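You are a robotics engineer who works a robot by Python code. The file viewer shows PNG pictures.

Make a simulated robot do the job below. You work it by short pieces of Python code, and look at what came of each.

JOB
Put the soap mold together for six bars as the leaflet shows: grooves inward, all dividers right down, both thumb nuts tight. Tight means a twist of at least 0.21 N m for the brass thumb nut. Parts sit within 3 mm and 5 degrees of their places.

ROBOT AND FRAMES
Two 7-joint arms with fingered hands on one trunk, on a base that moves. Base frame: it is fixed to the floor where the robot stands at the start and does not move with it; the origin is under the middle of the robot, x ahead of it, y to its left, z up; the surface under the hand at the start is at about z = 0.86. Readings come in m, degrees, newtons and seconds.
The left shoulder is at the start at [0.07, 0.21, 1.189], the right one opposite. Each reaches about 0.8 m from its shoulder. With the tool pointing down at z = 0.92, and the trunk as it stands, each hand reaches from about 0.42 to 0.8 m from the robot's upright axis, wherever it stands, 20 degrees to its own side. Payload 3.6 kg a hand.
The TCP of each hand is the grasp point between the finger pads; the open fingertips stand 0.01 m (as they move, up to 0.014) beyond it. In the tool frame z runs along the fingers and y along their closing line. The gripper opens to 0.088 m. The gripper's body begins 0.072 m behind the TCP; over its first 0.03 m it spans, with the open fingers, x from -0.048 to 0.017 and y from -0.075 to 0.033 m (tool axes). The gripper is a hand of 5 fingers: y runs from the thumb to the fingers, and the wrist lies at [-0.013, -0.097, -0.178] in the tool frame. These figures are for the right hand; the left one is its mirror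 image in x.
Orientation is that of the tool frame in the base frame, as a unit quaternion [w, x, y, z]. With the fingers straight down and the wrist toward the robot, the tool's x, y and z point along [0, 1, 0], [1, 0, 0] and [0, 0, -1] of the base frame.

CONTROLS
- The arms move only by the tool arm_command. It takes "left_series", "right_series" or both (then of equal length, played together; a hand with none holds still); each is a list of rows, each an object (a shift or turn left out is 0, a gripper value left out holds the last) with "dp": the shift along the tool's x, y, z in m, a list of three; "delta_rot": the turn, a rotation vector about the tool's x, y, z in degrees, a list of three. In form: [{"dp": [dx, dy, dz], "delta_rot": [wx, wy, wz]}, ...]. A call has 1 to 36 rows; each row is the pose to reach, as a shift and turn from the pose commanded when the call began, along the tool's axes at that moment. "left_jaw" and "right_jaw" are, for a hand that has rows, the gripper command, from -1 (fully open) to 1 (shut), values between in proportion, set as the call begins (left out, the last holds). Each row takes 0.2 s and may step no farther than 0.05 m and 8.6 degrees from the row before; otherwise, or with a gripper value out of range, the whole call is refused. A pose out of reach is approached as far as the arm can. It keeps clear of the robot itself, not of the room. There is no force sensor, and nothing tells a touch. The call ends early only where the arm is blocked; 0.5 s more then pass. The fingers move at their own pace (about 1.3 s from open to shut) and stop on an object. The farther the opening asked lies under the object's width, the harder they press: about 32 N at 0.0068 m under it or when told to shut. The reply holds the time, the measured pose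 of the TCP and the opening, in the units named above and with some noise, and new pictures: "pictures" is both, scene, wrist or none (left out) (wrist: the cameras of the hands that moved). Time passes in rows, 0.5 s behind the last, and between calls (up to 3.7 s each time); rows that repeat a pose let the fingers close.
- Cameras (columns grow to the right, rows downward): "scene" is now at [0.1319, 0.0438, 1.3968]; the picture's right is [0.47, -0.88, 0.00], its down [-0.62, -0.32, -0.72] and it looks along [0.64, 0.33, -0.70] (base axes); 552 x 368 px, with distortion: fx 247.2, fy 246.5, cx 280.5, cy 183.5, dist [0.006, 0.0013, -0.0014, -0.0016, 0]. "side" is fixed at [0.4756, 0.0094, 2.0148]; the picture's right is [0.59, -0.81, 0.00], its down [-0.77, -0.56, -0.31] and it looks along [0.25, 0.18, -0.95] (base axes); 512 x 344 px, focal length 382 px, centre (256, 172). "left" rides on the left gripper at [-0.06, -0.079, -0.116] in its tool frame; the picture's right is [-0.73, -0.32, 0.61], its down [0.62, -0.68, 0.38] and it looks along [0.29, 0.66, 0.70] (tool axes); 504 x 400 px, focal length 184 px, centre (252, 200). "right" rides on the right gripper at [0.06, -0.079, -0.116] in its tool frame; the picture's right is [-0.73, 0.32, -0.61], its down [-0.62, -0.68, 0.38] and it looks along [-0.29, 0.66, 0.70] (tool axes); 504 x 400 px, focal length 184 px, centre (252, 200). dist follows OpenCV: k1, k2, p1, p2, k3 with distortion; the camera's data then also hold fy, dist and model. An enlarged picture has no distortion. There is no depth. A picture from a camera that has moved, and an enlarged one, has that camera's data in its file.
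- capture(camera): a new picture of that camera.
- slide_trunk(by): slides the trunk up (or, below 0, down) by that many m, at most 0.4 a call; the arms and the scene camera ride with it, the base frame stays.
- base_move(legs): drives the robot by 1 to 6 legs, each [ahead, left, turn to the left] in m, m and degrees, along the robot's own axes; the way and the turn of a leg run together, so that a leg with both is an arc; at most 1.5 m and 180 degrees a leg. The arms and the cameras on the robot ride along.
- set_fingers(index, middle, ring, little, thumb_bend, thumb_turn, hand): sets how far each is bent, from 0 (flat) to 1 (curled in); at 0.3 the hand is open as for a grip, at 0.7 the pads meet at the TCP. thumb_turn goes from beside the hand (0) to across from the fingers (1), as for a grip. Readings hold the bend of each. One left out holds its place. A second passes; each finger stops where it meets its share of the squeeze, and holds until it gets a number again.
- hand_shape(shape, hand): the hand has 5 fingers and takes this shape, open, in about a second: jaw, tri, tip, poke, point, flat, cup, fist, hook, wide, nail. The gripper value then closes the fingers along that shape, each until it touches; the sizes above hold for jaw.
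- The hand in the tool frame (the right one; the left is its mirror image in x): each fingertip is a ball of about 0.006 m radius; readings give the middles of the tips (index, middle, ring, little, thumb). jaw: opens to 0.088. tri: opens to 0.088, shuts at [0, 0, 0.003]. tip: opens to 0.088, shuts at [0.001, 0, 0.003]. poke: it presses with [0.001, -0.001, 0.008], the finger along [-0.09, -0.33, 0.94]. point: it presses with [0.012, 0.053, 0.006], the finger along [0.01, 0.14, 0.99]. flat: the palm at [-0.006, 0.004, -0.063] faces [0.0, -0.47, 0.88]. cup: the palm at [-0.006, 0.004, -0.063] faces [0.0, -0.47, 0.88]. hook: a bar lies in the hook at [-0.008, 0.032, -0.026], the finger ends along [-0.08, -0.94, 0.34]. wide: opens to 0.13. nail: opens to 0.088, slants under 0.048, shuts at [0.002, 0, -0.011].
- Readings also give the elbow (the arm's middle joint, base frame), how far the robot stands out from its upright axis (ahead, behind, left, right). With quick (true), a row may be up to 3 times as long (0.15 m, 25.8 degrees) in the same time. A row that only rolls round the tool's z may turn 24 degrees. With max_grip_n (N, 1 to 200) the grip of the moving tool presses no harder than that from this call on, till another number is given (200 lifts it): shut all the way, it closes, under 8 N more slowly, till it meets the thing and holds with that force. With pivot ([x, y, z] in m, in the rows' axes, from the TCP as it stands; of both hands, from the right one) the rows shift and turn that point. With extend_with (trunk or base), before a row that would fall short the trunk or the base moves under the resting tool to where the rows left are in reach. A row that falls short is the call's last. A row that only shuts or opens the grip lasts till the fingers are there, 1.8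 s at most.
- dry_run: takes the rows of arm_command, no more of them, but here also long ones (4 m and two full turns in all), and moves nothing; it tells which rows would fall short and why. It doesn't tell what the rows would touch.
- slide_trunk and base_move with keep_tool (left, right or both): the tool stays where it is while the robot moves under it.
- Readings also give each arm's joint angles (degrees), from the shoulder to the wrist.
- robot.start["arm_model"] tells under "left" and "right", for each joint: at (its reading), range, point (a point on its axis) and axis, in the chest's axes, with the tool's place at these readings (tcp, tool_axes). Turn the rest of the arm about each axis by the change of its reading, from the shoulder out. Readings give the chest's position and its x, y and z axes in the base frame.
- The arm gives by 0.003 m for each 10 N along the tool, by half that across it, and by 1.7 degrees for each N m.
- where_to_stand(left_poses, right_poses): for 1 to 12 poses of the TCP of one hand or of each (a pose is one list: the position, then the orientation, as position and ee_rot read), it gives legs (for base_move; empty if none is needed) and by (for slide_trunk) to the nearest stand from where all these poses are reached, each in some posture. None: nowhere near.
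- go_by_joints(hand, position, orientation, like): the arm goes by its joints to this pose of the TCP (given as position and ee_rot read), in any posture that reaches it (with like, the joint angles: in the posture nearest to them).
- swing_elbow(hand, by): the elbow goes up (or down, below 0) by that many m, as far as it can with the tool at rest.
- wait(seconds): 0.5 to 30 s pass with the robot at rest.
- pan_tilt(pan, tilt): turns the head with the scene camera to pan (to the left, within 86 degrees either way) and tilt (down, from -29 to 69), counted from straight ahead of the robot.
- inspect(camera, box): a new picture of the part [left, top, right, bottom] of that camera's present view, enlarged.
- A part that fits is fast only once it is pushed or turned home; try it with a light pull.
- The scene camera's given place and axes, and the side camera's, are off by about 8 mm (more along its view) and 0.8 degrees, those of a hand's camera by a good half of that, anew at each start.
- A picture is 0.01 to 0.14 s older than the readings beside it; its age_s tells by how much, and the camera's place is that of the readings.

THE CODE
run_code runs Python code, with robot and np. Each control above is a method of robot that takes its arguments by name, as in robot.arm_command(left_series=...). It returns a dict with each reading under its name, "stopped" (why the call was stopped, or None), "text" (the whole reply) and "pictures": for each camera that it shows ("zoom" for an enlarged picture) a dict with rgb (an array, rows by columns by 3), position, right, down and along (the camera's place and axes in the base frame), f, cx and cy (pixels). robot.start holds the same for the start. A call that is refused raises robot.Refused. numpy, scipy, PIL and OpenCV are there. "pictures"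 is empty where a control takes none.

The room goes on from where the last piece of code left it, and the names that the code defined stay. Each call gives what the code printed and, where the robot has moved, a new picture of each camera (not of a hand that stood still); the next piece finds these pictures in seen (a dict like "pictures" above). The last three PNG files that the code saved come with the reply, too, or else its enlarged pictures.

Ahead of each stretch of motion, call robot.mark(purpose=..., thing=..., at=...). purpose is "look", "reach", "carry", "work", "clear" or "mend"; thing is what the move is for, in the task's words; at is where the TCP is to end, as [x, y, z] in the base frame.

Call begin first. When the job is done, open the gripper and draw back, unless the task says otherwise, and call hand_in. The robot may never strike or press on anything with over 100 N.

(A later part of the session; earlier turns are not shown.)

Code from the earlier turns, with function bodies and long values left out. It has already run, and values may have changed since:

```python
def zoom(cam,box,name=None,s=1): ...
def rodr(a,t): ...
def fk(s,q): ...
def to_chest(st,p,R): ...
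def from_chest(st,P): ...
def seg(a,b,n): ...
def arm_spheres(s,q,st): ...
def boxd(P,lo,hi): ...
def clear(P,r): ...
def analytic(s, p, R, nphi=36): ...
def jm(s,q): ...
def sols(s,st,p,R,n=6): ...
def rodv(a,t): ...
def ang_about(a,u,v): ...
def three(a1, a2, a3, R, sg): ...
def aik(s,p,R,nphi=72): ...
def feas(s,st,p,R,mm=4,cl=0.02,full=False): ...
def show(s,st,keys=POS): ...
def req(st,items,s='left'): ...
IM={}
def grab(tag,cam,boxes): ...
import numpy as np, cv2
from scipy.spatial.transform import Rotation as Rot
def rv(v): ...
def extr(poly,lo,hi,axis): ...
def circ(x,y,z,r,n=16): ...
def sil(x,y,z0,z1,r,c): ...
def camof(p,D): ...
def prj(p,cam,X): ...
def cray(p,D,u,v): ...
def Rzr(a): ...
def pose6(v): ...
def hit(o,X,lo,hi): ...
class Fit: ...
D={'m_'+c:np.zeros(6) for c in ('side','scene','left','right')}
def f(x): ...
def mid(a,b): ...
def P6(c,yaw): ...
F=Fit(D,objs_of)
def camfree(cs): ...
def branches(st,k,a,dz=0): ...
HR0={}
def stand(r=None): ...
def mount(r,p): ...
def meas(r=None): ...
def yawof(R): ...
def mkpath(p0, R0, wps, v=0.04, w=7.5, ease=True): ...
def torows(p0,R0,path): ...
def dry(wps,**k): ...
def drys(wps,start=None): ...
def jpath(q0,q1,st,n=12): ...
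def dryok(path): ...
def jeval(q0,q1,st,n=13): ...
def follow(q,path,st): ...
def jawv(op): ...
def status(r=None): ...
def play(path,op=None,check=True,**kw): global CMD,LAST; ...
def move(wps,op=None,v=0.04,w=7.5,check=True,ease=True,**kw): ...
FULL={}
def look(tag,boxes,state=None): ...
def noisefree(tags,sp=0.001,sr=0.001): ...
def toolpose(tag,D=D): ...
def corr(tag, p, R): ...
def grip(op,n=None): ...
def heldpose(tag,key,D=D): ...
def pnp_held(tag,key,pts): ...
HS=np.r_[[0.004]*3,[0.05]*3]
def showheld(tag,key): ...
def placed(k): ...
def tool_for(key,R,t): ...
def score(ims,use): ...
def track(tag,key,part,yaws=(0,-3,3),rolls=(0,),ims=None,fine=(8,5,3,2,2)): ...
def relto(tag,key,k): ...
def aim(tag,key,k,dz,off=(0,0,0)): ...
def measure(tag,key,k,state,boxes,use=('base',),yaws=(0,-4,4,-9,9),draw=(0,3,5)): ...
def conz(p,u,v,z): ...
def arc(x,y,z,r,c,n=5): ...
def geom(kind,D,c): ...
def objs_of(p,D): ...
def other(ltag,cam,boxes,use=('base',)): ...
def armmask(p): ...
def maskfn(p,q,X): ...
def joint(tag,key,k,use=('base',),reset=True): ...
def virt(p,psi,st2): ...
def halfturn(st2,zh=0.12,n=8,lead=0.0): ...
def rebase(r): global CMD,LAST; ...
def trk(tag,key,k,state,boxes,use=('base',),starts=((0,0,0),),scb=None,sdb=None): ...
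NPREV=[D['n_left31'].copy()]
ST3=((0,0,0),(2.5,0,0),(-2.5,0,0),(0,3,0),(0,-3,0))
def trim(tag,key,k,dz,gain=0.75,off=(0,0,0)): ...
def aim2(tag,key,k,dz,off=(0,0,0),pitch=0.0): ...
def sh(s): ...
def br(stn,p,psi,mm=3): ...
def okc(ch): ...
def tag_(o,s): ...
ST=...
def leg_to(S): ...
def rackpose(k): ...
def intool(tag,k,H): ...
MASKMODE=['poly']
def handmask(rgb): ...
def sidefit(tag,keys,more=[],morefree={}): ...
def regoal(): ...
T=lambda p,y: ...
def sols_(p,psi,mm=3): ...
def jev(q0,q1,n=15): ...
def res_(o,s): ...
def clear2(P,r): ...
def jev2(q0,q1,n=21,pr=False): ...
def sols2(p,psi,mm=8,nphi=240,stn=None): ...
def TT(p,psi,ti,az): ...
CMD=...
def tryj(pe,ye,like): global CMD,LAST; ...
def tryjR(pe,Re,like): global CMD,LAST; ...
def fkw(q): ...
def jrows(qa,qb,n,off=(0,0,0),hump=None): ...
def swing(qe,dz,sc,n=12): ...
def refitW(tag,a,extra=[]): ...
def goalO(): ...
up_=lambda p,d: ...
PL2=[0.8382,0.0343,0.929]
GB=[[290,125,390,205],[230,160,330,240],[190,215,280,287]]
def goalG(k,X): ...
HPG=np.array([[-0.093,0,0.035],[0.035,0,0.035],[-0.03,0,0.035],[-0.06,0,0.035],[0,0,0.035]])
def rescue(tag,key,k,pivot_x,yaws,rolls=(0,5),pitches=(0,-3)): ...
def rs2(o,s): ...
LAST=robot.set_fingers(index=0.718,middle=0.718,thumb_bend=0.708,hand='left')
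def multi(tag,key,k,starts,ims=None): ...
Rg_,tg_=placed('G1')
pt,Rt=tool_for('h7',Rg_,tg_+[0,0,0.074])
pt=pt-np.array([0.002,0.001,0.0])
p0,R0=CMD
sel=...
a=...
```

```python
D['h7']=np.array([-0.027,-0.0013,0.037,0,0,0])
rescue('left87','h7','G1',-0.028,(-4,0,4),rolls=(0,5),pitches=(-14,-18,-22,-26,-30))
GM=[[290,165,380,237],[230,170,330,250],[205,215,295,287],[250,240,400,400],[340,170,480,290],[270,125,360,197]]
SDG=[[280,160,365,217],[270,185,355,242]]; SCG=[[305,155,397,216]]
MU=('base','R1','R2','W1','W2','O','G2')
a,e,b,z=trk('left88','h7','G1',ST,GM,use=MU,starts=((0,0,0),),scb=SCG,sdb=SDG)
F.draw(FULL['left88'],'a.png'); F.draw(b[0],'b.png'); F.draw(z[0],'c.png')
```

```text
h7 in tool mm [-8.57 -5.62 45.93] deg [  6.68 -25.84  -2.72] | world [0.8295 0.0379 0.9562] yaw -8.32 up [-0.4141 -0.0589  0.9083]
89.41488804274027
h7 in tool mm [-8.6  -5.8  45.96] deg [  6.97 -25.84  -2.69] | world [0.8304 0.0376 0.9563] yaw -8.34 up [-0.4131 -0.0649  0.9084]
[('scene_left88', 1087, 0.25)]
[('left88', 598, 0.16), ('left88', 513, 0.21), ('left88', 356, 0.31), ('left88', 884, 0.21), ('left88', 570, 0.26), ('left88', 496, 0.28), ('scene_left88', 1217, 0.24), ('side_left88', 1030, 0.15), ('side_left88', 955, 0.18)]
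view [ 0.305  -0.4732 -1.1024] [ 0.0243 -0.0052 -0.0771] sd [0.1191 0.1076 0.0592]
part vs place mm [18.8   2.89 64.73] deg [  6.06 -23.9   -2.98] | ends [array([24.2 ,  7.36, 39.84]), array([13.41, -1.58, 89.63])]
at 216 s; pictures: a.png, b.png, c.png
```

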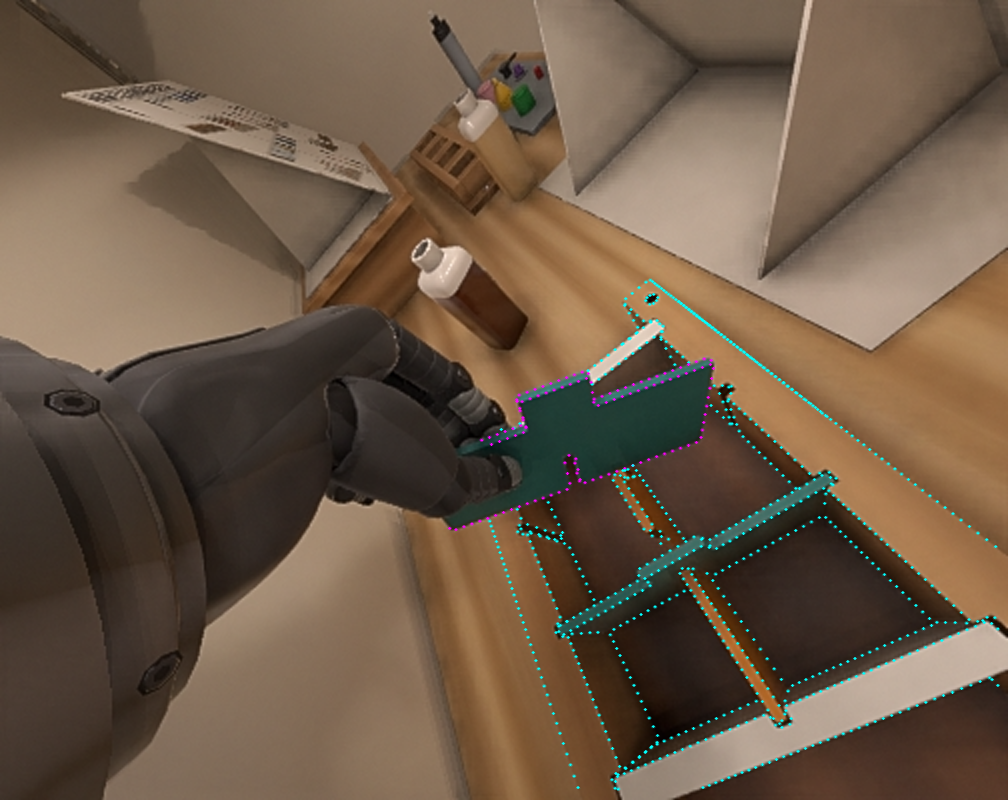

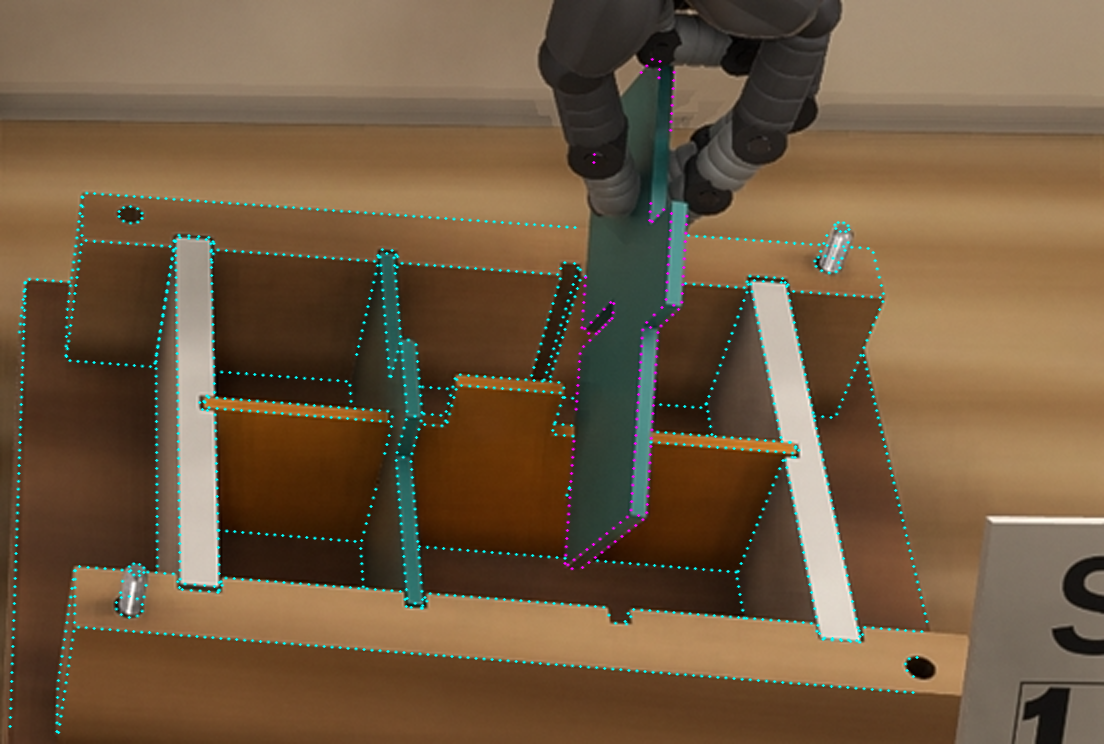

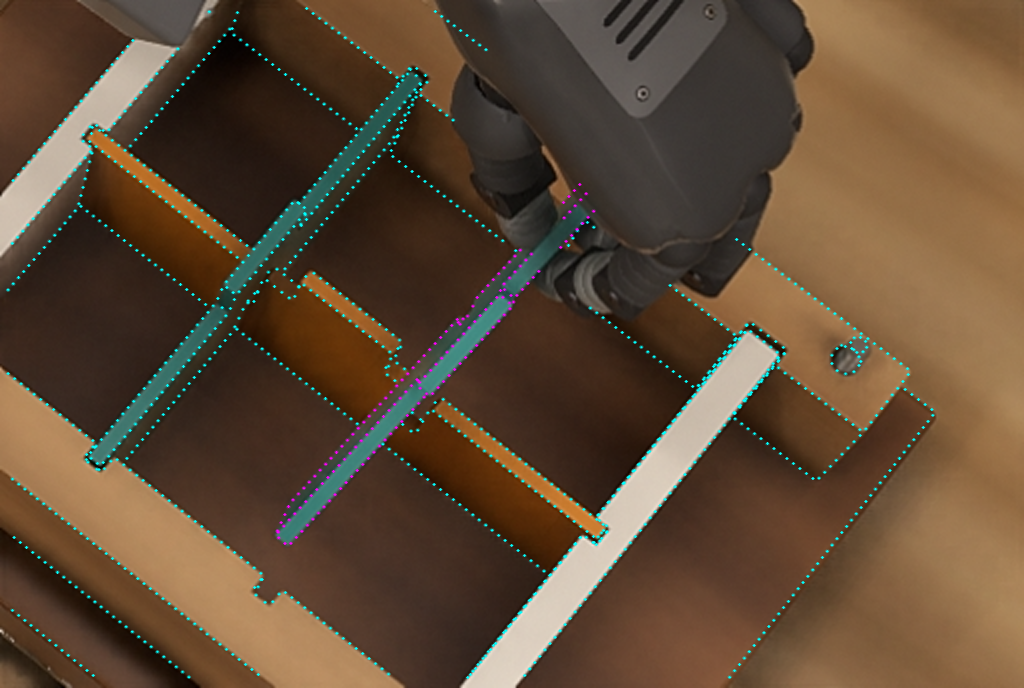

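```python
robot.mark(purpose='mend',thing='second green cross divider',at=PL2)
LAST=robot.set_fingers(index=0.735,middle=0.735,thumb_bend=0.722,hand='left'); status(); print(LAST['left_bend'],LAST['left_fingertips'])
a,e,b,z=trk('left89','h7','G1',ST,GM,use=MU,starts=ST3,scb=SCG,sdb=SDG)
F.draw(b[0],'b.png'); F.draw(z[0],'c.png')
```

```text
t 216.4 stopped: None | tcp [0.8394 0.032  1.0033] yaw -94.12 | err mm [ 2.8 -0.3 -0.2] deg [-0.22  0.06  0.28] | open 0.0002 | q [54.9, 58.7, -57.5, 53.7, 106.5, -56.7, -54.2] chest [0.1527, 0.3014, 1.3253]
[0.74, 0.75, 0.95, 0.96, 0.7, 1.0] [[-0.0051, -0.0031, -0.0018], [0.0096, -0.0031, -0.0048], [0.0205, -0.006, -0.0458], [0.0301, -0.0078, -0.0523], [-0.0011, -0.014, 0.004]]
h7 in tool mm [-9.2  -4.57 44.35] deg [  3.6  -28.83  -2.34] | world [0.8298 0.0365 0.9579] yaw -7.27 up [-0.4547 -0.0057  0.8906]
[('scene_left89', 1098, 0.26)]
[('left89', 356, 0.27), ('left89', 245, 0.42), ('left89', 225, 0.43), ('left89', 857, 0.22), ('left89', 492, 0.27), ('left89', 321, 0.43), ('scene_left89', 1137, 0.26), ('side_left89', 907, 0.15), ('side_left89', 863, 0.17)]
view [ 0.3055 -0.3478 -1.1587] [ 0.0245  0.0058 -0.0883] sd [0.123  0.1142 0.0636]
part vs place mm [18.68  0.65 66.  ] deg [  1.17 -27.42  -1.95] | ends [array([25.68,  2.98, 37.48]), array([11.68, -1.68, 94.52])]
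at 216 s; pictures: scene, side, b.png, c.png
```

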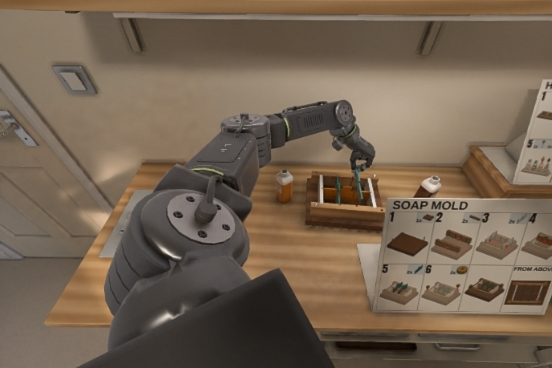

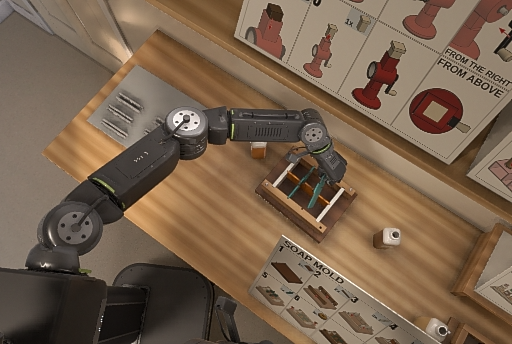

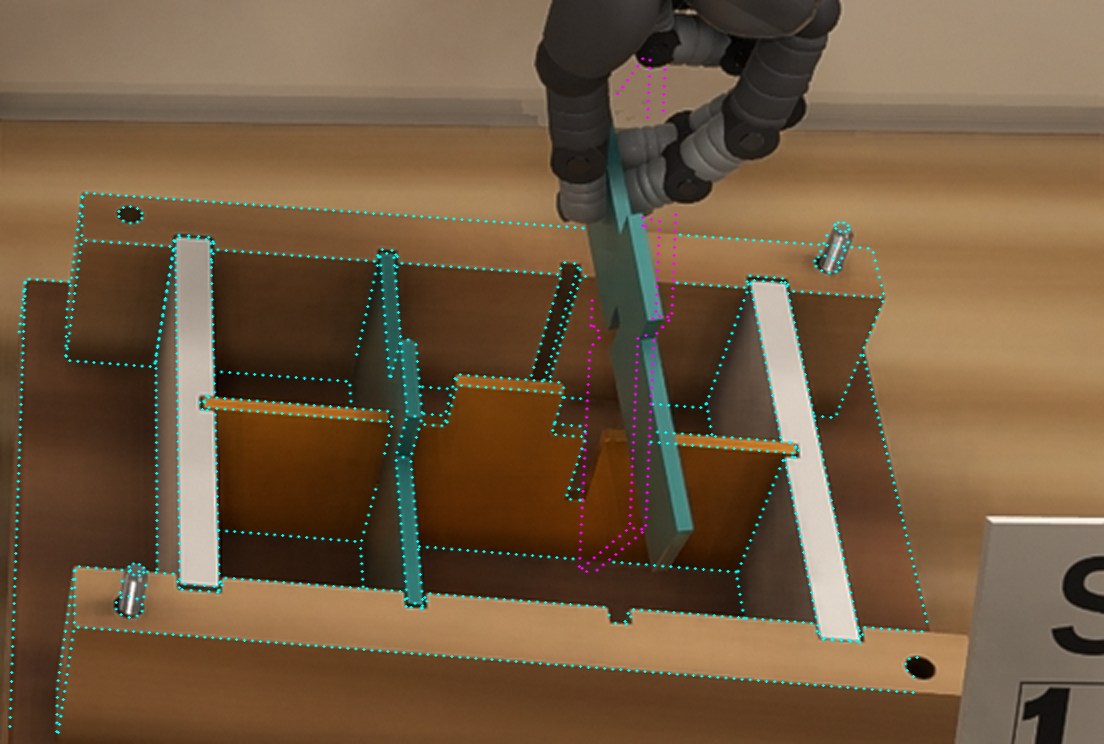

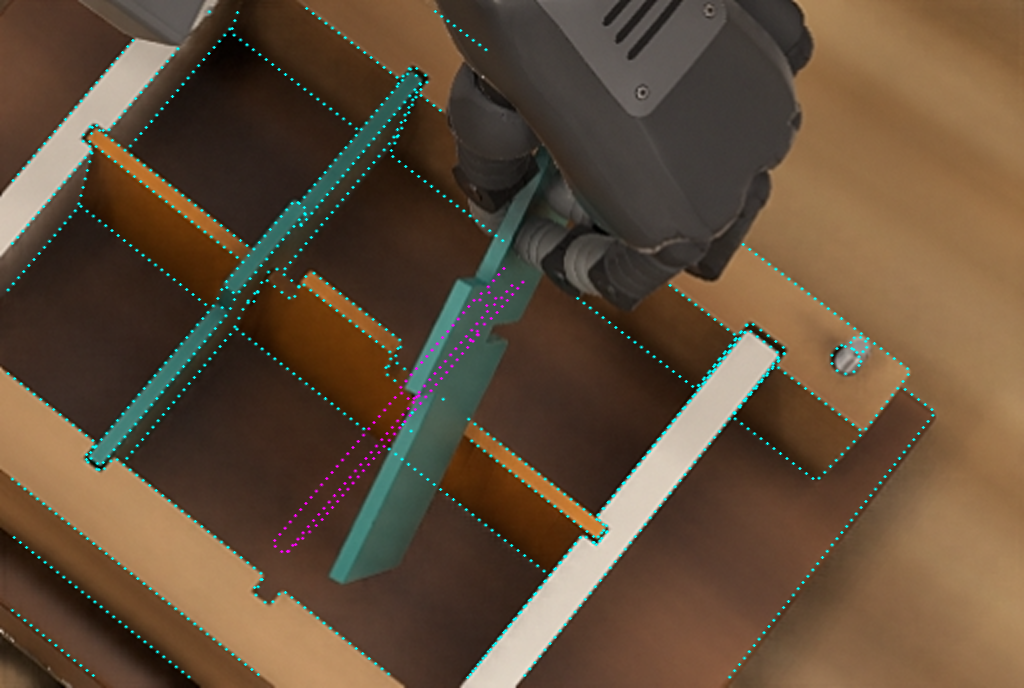

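```python
D['n_left89']=NPREV[0].copy(); best=None
for y in (0,5,10,15):
  for r in (-8,-14,-20):
    for pi_ in (-18,-24,-30):
        e=np.radians([r,pi_,y]); R=HR0['h7']@rv(e); t=np.array([0,-0.008,0.0])+R@np.array([-0.028,0,-0.040]); D['h7']=np.r_[t,e]
        F.run([FULL['left89']],{'h7':(None,HS)},rads=(8,5,3,2),use=['HG1'],verbose=False); sc=score([FULL['left89']],['HG1'])
        if best is None or sc>best[0]: best=(sc,D['h7'].copy())
D['h7']=best[1]; print(best[0]); showheld('left89','h7')
a,e,b,z=trk('left90','h7','G1',ST,GM,use=MU,starts=((0,0,0),),scb=SCG,sdb=SDG)
def tips_on(tag,key):
    e=D[key]; R=HR0[key]@rv(e[3:]); print('tips on part (mm)',[np.round(R.T@(np.array(LAST['left_fingertips'][i])-e[:3])*1000,1).tolist() for i in (0,1,4)])
tips_on('left90','h7')
F.draw(a[1],'a.png'); F.draw(b[0],'b.png'); F.draw(z[0],'c.png')
```

```text
73.88004565742825
h7 in tool mm [-5.44  2.42 47.58] deg [ -9.38 -29.9    8.67] | world [0.8322 0.0299 0.9554] yaw 8.22 up [-0.4661  0.1622  0.8697]
h7 in tool mm [-5.62  2.16 47.22] deg [ -9.3  -29.81   8.61] | world [0.8328 0.0295 0.955 ] yaw 8.09 up [-0.4652  0.1611  0.8704]
[('scene_left90', 1119, 0.26)]
[('left90', 641, 0.23), ('left90', 595, 0.3), ('left90', 379, 0.35), ('left90', 874, 0.22), ('left90', 538, 0.29), ('left90', 487, 0.4), ('scene_left90', 1213, 0.29), ('side_left90', 999, 0.17), ('side_left90', 919, 0.19)]
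view [ 0.3338 -0.3617 -1.1803] [ 0.0285 -0.0052 -0.0786] sd [0.1152 0.1112 0.0589]
part vs place mm [21.82 -5.38 62.49] deg [ -9.84 -27.69   8.62] | ends [array([ 29.58, -16.78,  34.72]), array([14.07,  6.03, 90.27])]
tips on part (mm) [[25.4, -3.9, 43.2], [39.5, -6.0, 38.4], [28.1, 7.4, 37.5]]
at 216 s; pictures: a.png, b.png, c.png
```

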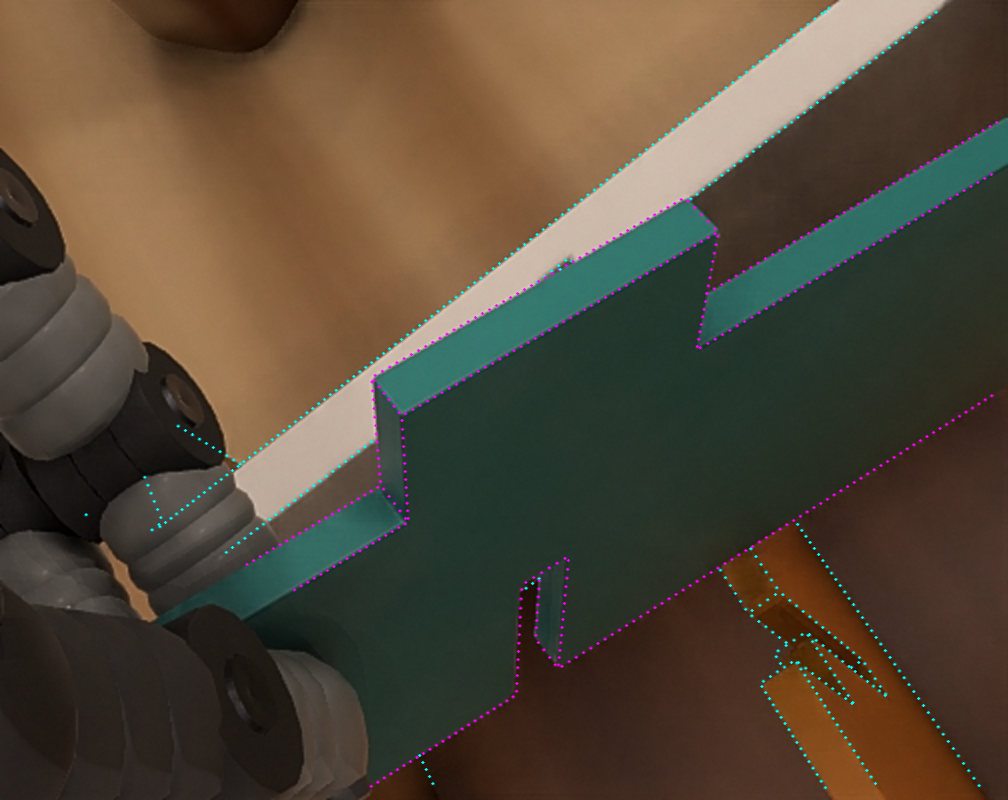

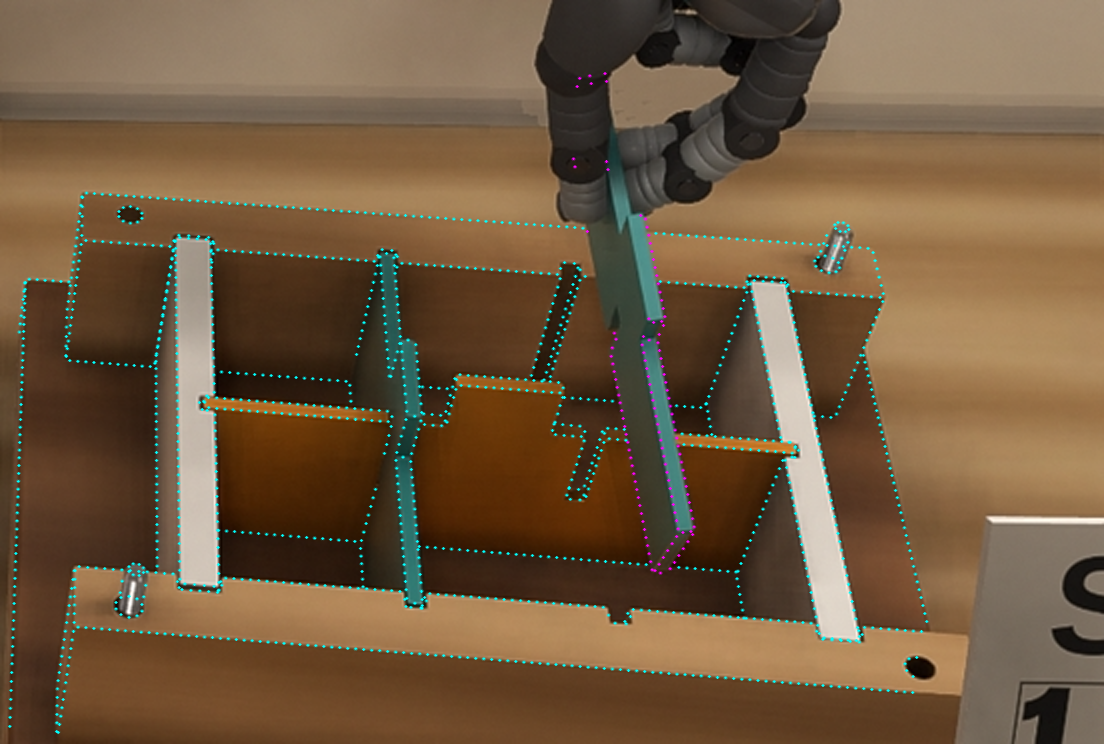

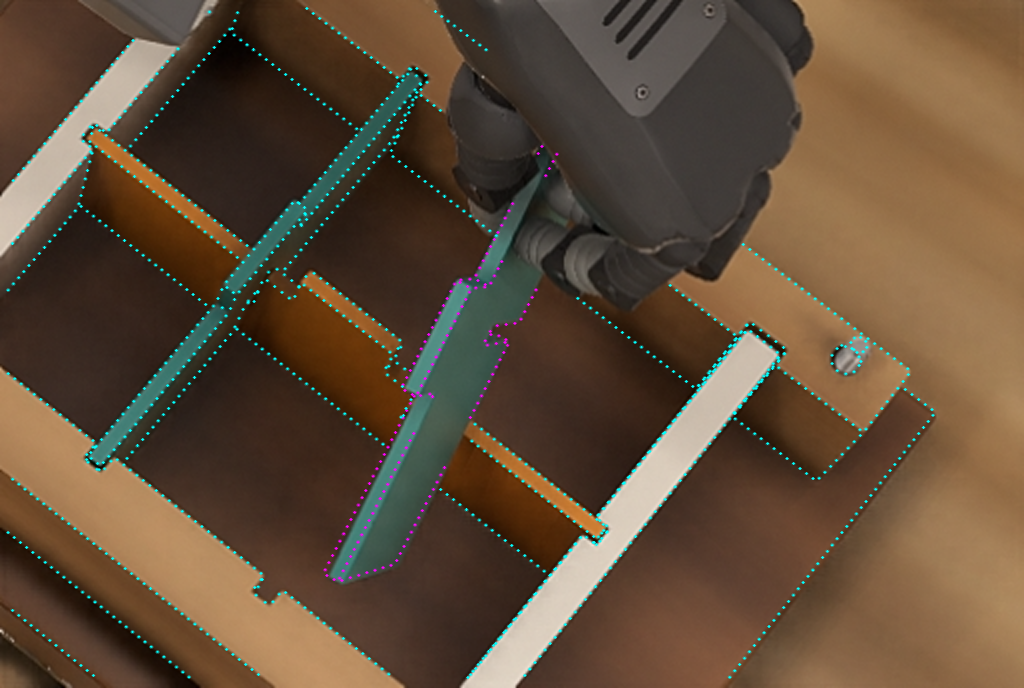

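```python
Rh,th=heldpose('left90','h7'); Ro,to=placed('O')
for sy in (1,-1):
    A=Ro.T@(th+Rh@[-0.06,sy*0.00195,0]-to); B=Ro.T@(th+Rh@[0.0,sy*0.00195,0]-to)
    for yy in (0.00195,-0.00195):
        s=(yy-A[1])/(B[1]-A[1]); print(sy,yy,np.round((A+s*(B-A))*1000,2))
p=zoom('left',[270,200,340,256],'a.png',2); p=zoom('scene',[340,178,376,202],'b.png',2); p=zoom('left',[195,180,285,252],'c.png',2)
```

```text
1 0.00195 [-33.77   1.95  50.04]
1 -0.00195 [-32.95  -1.95  52.03]
-1 0.00195 [-37.66   1.95  50.61]
-1 -0.00195 [-36.83  -1.95  52.6 ]
at 216 s; pictures: a.png, b.png, c.png
```

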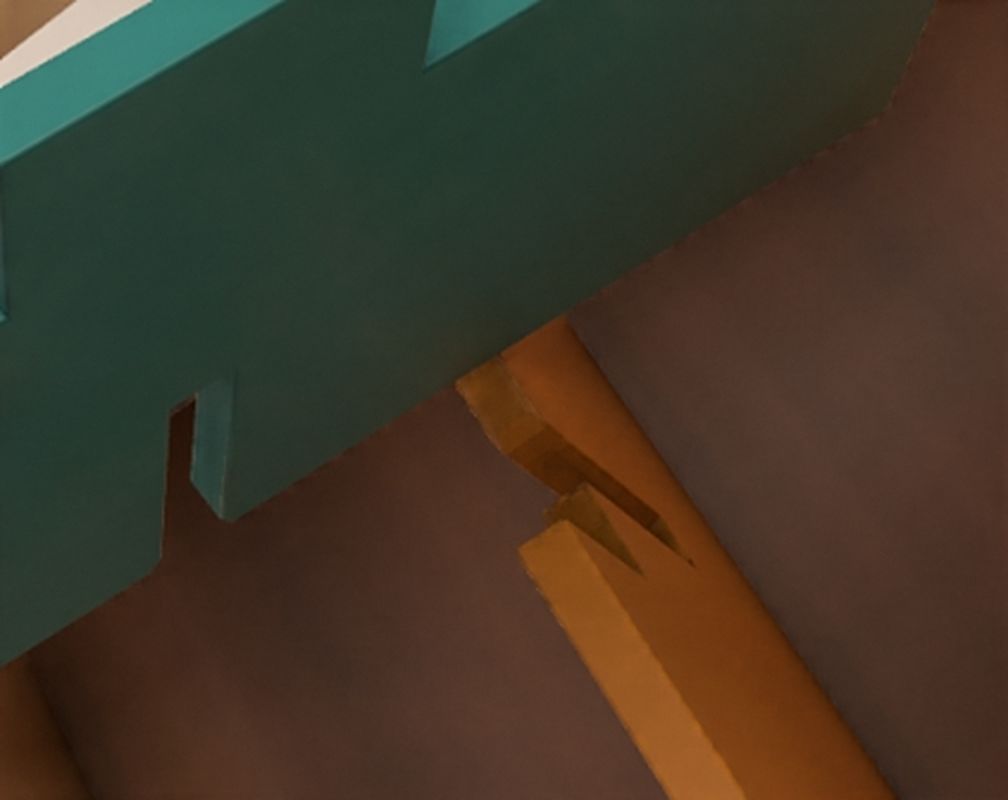

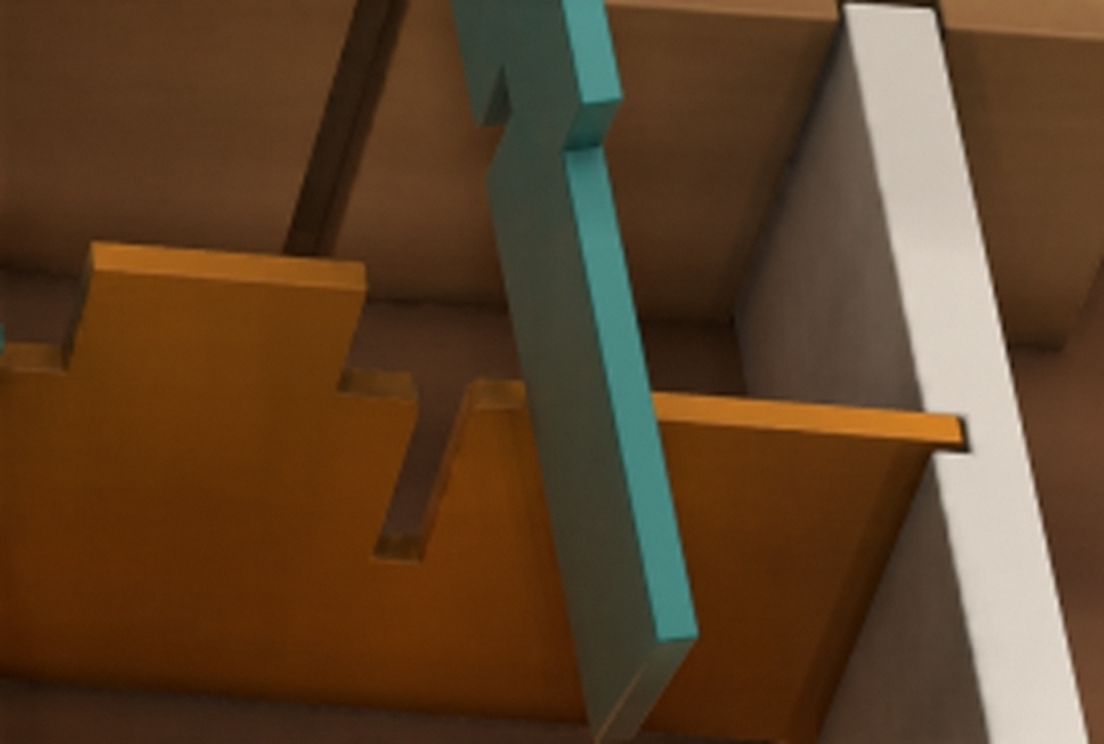

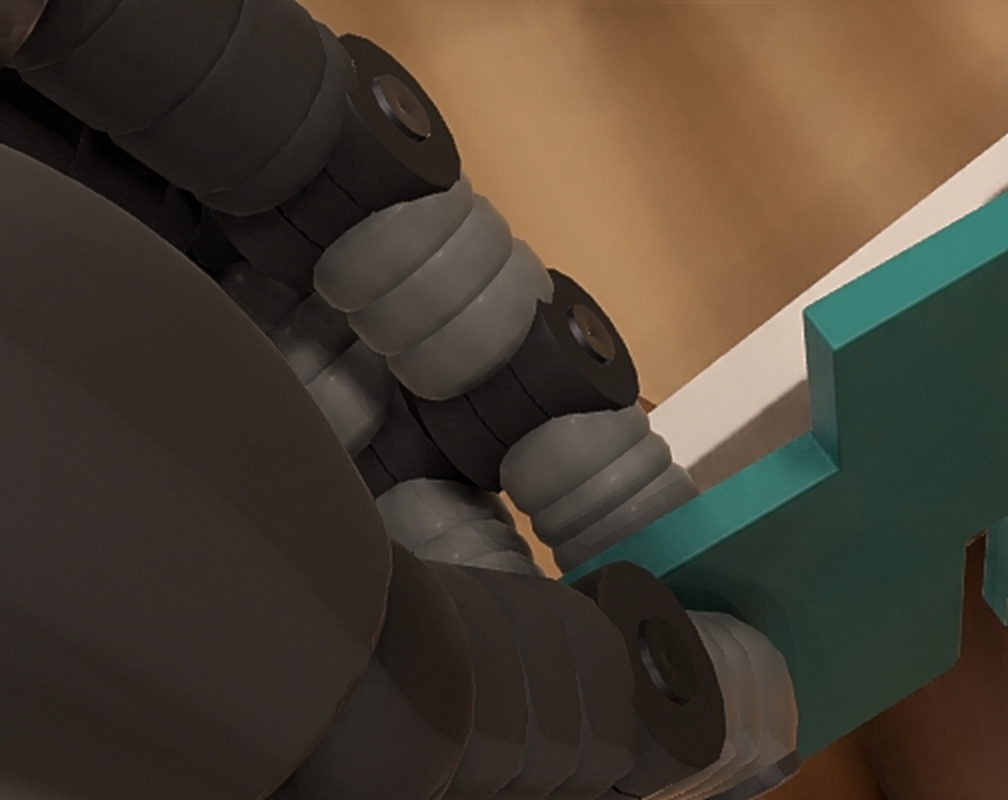

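```python
from PIL import Image
r=robot.capture(camera='left'); a=r['pictures']['left']['rgb']
Image.fromarray(a).resize((1008,800),Image.LANCZOS).save('c_left.png')
r=robot.inspect(camera='scene',box=[290,130,420,216]); Image.fromarray(r['pictures']['zoom']['rgb']).save('c_scene.png')
r=robot.inspect(camera='side',box=[260,160,370,240]); Image.fromarray(r['pictures']['zoom']['rgb']).save('c_side.png')
print(r['text'][:1500])
```

```text
4.30 times; it has an f, cx and cy of its own
at 216 s; pictures: c_left.png, c_scene.png, c_side.png
```

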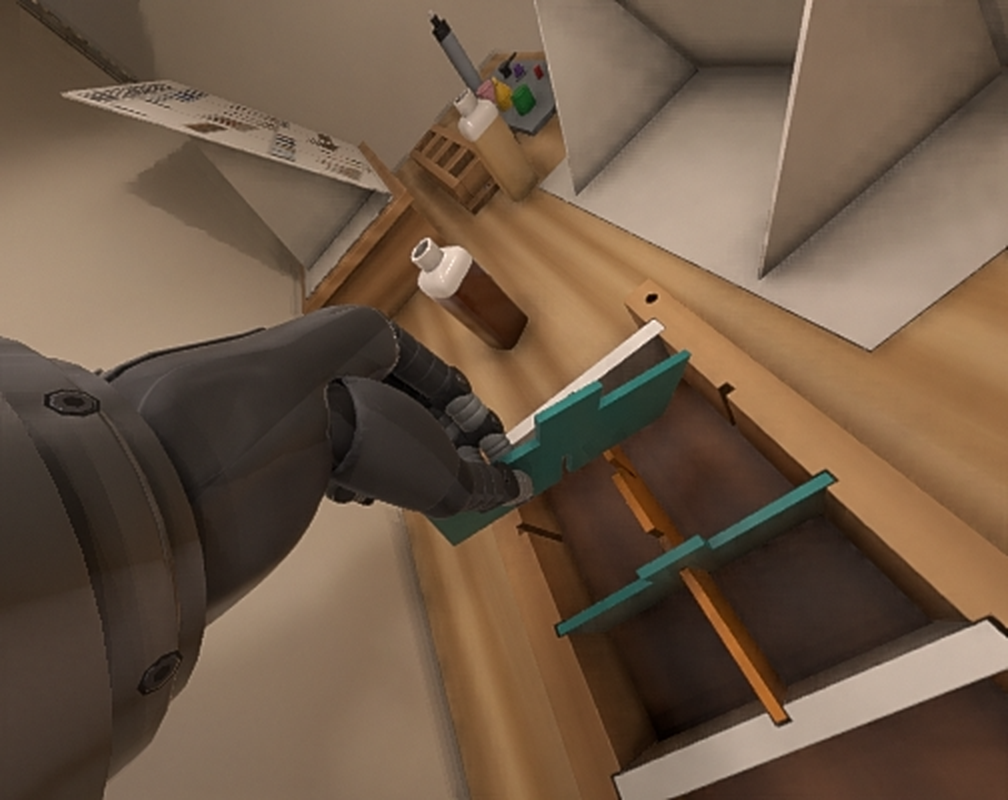

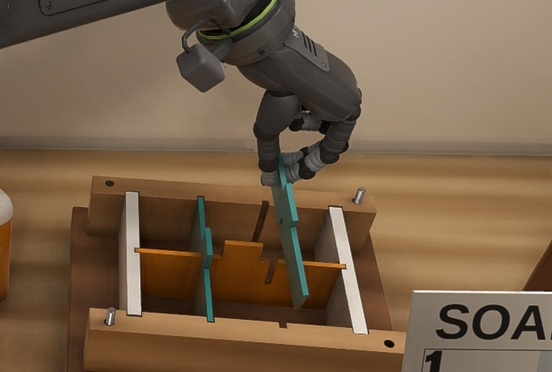

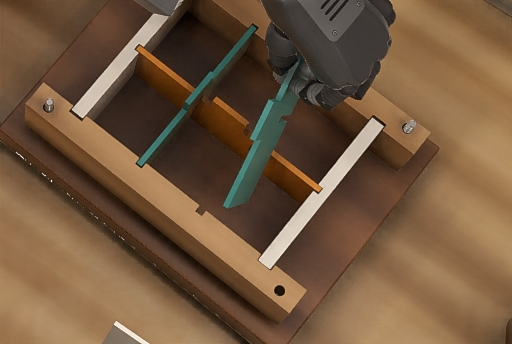

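```python
import dis
def partrel(tag,key,k):
    R,t=heldpose(tag,key); Rg,tg=placed(k)
    return Rg.T@R, Rg.T@(t-tg)
Rr,tr_=partrel('left90','h7','G1')
for nm,p in dict(near=[-0.06375,0,0],far=[0.06375,0,0],neartop=[-0.06375,0,0.0497],fartop=[0.06375,0,0.0497]).items():
    print(nm,np.round((Rr@np.array(p)+tr_)*1000,1))
print(Rot.from_matrix(Rr).as_euler('ZXY',degrees=True))
def aimc(tag,key,k,cx,cz,pitch,cy=0):
    c=rv(np.array([0,np.radians(pitch),0]))@np.array([-0.06375,0,0])
    return aim2(tag,key,k,cz-c[2],off=(cx-c[0],cy,0),pitch=pitch)
Rg,tg=placed('G1')
for pit in (-27,-29,-31):
    p,R=aimc('left90','h7','G1',-0.070,0.0555,pit)
    print(pit,np.round(p,4),np.round(R[:,2],3),yawof(R))
    pt,Rt=tool_for('h7',Rg@rv(np.array([0,np.radians(pit),0])),tg)[:2]
print(np.round(Rg,3),tg)
```

```text
near [-34.  -17.1  33.9]
far [77.6  6.4 91.1]
neartop [-57.5 -10.7  77.2]
fartop [ 54.1  12.7 134.4]
[  6.0296 -11.487  -27.2043]
-27 [0.8018 0.0295 1.0249] [-0.024  0.198 -0.98 ] -100.59550394311732
-29 [0.7991 0.0297 1.0271] [ 0.01   0.195 -0.981] -100.206544255594
-31 [0.7964 0.0299 1.0292] [ 0.044  0.193 -0.98 ] -99.80919831998088
[[ 0.998  0.066  0.   ]
 [-0.066  0.998  0.   ]
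 [ 0.     0.     1.   ]] [0.8106 0.0365 0.8923]
at 216 s; pictures: none, as the robot has not moved
```

```python
p0,R0=CMD[0].copy(),CMD[1].copy()
pH,RH=aimc('left90','h7','G1',-0.070,0.0565,-28.5)
print(np.round(pH,4),np.round(RH[:,2],3))
wps=[(p0+np.array([-0.001,0,0.022]),R0),(pH+np.array([0.004,0,0.002]),Rot.from_matrix(RH).as_matrix()),(pH,RH)]
path=mkpath(p0,R0,wps,v=0.012,w=4)
print(len(path))
for p,R in path: print(np.round(p,4),np.round(R[:,2],3),round(yawof(R),1))
# arc + seat
pv=tg+Rg@np.array([-0.070,0,0.0491])
arc=[]
for a in np.arange(0,29,7):
    arc.append((pv+Rg@rv(np.array([0,np.radians(a),0]))@Rg.T@(pH-np.array([0,0,0.0074])-pv),RH))
seat=[(arc[-1][0]+Rg@np.array([0.00625,0,-dz]),RH) for dz in (0,0.025,0.05)]
for p,R in arc+seat: print(np.round(p,4))
print(okc(path+arc+seat))
print(robot.dry_run(left_series=torows(CMD[0],CMD[1],path+arc+seat))['text'][:600] if True else '')
```

```text
[0.7998 0.0297 1.0276] [ 0.002  0.196 -0.981]
7
[0.8366 0.0323 1.009 ] [-0.033 -0.005 -0.999] -94.4
[0.8362 0.0323 1.02  ] [-0.033 -0.005 -0.999] -94.4
[0.8341 0.0321 1.0265] [-0.03   0.024 -0.999] -95.2
[0.8263 0.0313 1.0282] [-0.021  0.081 -0.996] -96.9
[0.8155 0.0302 1.0292] [-0.011  0.136 -0.991] -98.5
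[0.8047 0.0297 1.0296] [ 0.     0.191 -0.982] -100.2
[0.7998 0.0297 1.0276] [ 0.002  0.196 -0.981] -100.3
[0.7998 0.0297 1.0202]
[0.8089 0.0291 1.0123]
[0.817  0.0285 1.0034]
[0.824  0.0281 0.9936]
[0.8297 0.0277 0.9829]
[0.836  0.0273 0.9829]
[0.836  0.0273 0.9579]
[0.836  0.0273 0.9329]
(True, 'every row is in reach')
every row is in reach
left fingertips at the last pose, as now bent (base frame): [[0.833, 0.031, 0.935], [0.845, 0.028, 0.938], [0.858, 0.021, 0.978], [0.867, 0.019, 0.984], [0.838, 0.042, 0.931]]
at 216 s; pictures: scene, side
```

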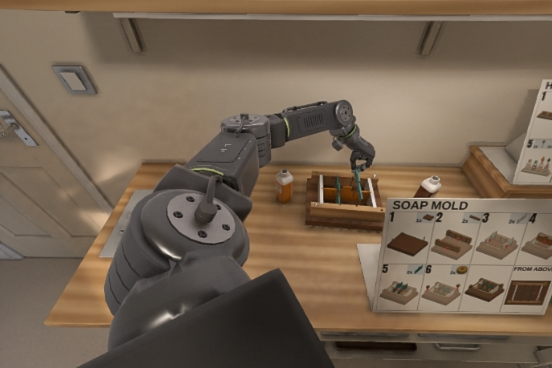

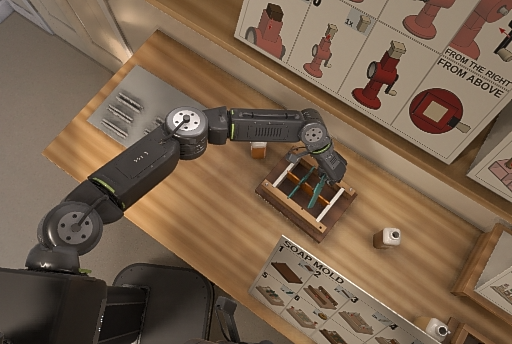

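```python
robot.mark(purpose='mend',thing='second green cross divider',at=[float(x) for x in pH])
r=play(path+[path[-1]])
GM2=[[290,130,400,220],[300,160,420,270],[230,190,330,290],[250,240,400,400],[340,170,480,290],[200,190,300,290]]
a,e,b,z=trk('left91','h7','G1',ST,GM2,use=MU,starts=ST3,scb=SCG,sdb=SDG)
Rr,tr_=partrel('left91','h7','G1')
for nm,p in dict(near=[-0.06375,0,0],far=[0.06375,0,0],neartop=[-0.06375,0,0.0497],fartop=[0.06375,0,0.0497]).items():
    print(nm,np.round((Rr@np.array(p)+tr_)*1000,1))
print(Rot.from_matrix(Rr).as_euler('ZXY',degrees=True))
```

```text
t 218.5 stopped: None | tcp [0.8016 0.0313 1.0273] yaw -100.13 | err mm [ 1.8  1.6 -0.3] deg [0.01 0.22 0.22] | open 0.0002 | q [61.6, 59.4, -63.0, 63.6, 95.1, -66.8, -42.2] chest [0.1527, 0.3012, 1.3253]
Traceback (most recent call last):
  File "code190", line 5, in <module>
    a,e,b,z=trk('left91','h7','G1',ST,GM2,use=MU,starts=ST3,scb=SCG,sdb=SDG)
            ~~~^^^^^^^^^^^^^^^^^^^^^^^^^^^^^^^^^^^^^^^^^^^^^^^^^^^^^^^^^^^^^
  File "code79", line 7, in trk
    F.run([FULL[tag]],{key:(None,HS)},rads=(6,4,2),use=['H'+k],verbose=False); sc=score([FULL[tag]],['H'+k])
    ~~~~~^^^^^^^^^^^^^^^^^^^^^^^^^^^^^^^^^^^^^^^^^^^^^^^^^^^^^^^^^^^^^^^^^^^^
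  File "code61", line 8, in geom
    E=np.concatenate([E]+[arc(sx*a,sy*b,0.0001,g('pr'),c) for sx in(1,-1) for sy in (1,-1)]+[circ(s*a,s*b,g('sH'),g('str'),8) for s in (1,-1)])
                          ~~~^^^^^^^^^^^^^^^^^^^^^^^^^^^^
TypeError: 'list' object is not callable
at 218 s; pictures: scene, left, side, 1891_zoom.png, 1892_zoom.png, 1893_zoom.png
```

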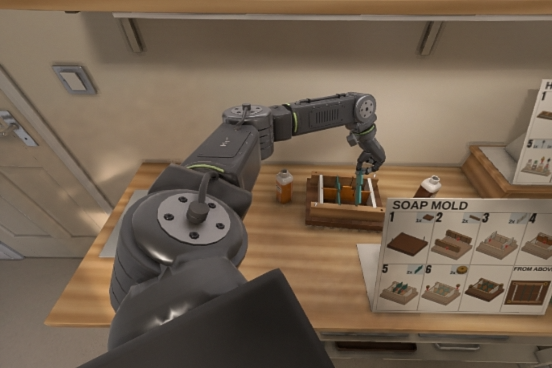

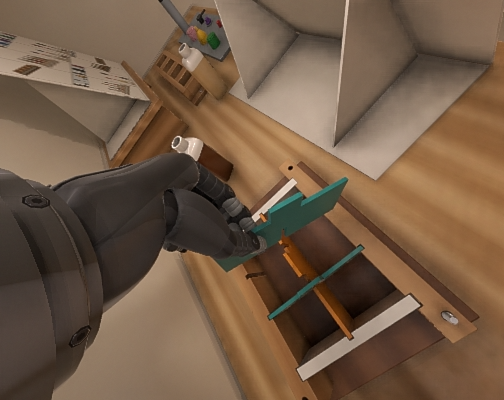

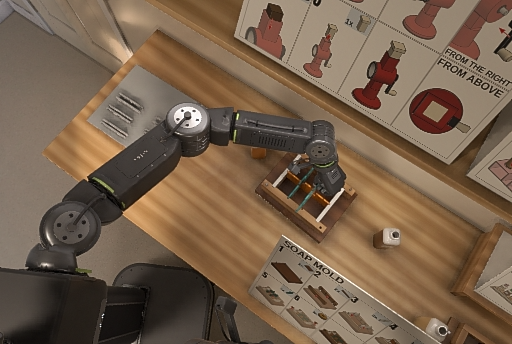

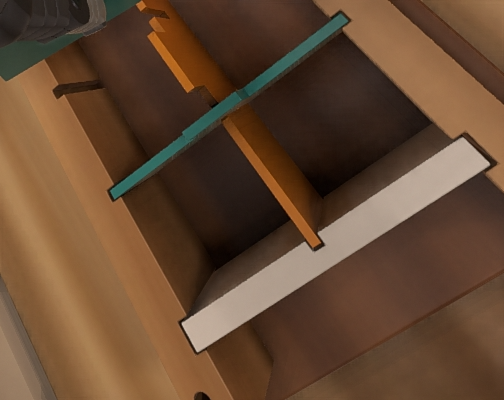

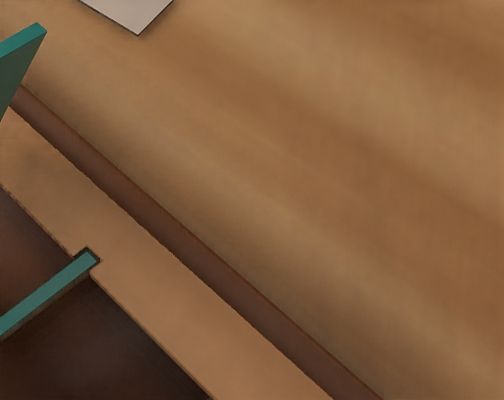

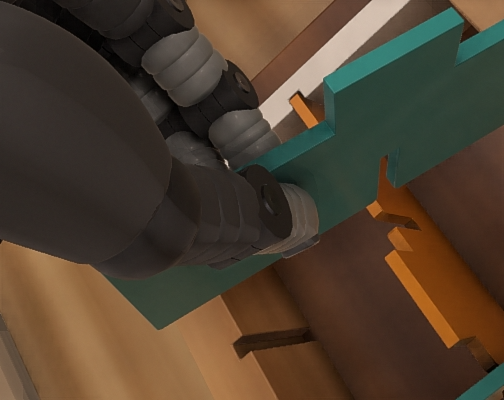

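```python
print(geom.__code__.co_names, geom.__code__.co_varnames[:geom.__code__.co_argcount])
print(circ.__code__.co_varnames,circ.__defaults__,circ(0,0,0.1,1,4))
import types
users=[k for k,v in globals().items() if isinstance(v,types.FunctionType) and 'arc' in v.__code__.co_names]
print(users)
import gc
c_=[o for o in gc.get_objects() if isinstance(o,types.FunctionType) and o.__name__=='arc']; print(c_)
g_=[o for o in gc.get_objects() if isinstance(o,types.FunctionType) and o.__name__.startswith('geom')]; print(g_,[o.__code__.co_filename for o in g_])
ins=list(dis.get_instructions(geom))
for i,x in enumerate(ins):
    if x.argval=='arc': print([ (y.opname,y.argval) for y in ins[i:i+22]])
print([(y.opname[:10],y.argval) for y in ins[:60]])
```

```text
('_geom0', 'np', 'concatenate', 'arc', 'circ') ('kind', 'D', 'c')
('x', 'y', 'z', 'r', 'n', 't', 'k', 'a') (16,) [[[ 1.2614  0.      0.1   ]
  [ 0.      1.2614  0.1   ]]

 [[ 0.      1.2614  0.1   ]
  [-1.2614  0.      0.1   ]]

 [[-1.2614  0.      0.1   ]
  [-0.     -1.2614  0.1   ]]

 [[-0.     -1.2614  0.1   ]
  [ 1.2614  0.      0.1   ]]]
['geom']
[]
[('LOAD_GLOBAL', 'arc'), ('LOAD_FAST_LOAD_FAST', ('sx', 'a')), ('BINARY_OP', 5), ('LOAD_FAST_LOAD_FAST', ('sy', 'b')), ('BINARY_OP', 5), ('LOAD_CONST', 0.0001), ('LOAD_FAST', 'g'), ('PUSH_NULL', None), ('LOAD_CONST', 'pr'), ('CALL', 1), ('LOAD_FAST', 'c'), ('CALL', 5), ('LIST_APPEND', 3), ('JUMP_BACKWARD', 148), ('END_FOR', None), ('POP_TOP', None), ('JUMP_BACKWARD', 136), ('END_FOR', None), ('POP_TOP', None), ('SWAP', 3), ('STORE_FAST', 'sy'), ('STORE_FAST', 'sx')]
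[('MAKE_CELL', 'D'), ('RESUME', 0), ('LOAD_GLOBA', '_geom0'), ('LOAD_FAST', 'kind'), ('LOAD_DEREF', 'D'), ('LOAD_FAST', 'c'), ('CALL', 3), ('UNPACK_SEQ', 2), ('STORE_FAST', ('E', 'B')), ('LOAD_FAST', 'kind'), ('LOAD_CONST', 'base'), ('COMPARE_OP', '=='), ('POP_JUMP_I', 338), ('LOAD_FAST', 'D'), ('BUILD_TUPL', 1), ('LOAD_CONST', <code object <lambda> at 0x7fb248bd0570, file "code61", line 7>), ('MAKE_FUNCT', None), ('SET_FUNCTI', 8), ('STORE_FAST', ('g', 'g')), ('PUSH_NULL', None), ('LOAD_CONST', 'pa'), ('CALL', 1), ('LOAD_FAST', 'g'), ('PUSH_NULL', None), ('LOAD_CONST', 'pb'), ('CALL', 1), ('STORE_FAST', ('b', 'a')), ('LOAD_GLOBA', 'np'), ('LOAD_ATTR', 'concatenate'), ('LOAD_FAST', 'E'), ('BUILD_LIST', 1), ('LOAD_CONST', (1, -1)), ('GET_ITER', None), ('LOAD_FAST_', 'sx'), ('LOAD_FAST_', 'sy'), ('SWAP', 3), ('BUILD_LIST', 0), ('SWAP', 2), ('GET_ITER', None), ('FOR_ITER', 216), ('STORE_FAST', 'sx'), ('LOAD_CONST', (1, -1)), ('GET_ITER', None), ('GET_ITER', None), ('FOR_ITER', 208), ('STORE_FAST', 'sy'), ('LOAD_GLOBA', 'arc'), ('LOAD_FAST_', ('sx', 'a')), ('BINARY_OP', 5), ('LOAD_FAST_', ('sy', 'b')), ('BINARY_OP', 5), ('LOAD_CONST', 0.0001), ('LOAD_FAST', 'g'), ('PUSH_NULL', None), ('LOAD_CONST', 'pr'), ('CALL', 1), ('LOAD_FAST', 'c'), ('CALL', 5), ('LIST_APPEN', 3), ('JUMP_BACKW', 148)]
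at 218 s; pictures: none, as the robot has not moved
```

```python
def arc(x,y,z,r,c,n=4):
    a0=np.arctan2(c[1]-y,c[0]-x) if c is not None else 0
    t=a0+np.linspace(-1.2,1.2,n+1)
    P=np.c_[x+r*np.cos(t),y+r*np.sin(t),np.full(n+1,z)]
    return np.stack([P[:-1],P[1:]],1)
def ends(tag,key='h7',k='G1'):
    Rr,tr_=partrel(tag,key,k)
    for nm,p in dict(near=[-0.06375,0,0],slot=[0,0,0],far=[0.06375,0,0],neartop=[-0.06375,0,0.0497],fartop=[0.06375,0,0.0497]).items():
        print(nm,np.round((Rr@np.array(p)+tr_)*1000,1),end=' | ')
    print('yaw,roll,pitch',np.round(Rot.from_matrix(Rr).as_euler('ZXY',degrees=True),1))
    return Rr,tr_
GM2=[[290,160,380,232],[200,190,300,290],[250,160,350,240],[250,240,400,400],[350,250,480,350]]
a,e,b,z=trk('left92','h7','G1',ST,GM2,use=MU,starts=ST3,scb=SCG,sdb=SDG)
Rr,tr_=ends('left92')
```

```text
h7 in tool mm [-5.7   1.56 47.37] deg [ -9.98 -29.83   6.99] | world [0.7969 0.0403 0.9808] yaw -5.38 up [-0.4698  0.0448  0.8816]
[('scene_left92', 1090, 0.26)]
[('left92', 554, 0.32), ('left92', 648, 0.24), ('left92', 866, 0.33), ('left92', 1016, 0.27), ('left92', 578, 0.42), ('scene_left92', 1157, 0.25), ('side_left92', 895, 0.18), ('side_left92', 923, 0.19)]
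view [ 1.2956 -0.0376 -0.4843] [-0.0023 -0.0749  0.0555] sd [0.1386 0.1328 0.0655]
part vs place mm [-14.72   3.68  88.39] deg [ -0.49 -28.24  -1.6 ] | ends [array([-7.32,  5.22, 59.05]), array([-22.12,   2.14, 117.72])]
near [-70.9   5.3  58.2] | slot [-14.7   3.7  88.4] | far [ 41.4   2.1 118.6] | neartop [-94.4   6.  102. ] | fartop [ 17.9   2.8 162.3] | yaw,roll,pitch [ -1.7  -0.1 -28.2]
at 218 s; pictures: 1901_zoom.png, 1902_zoom.png, 1903_zoom.png
```

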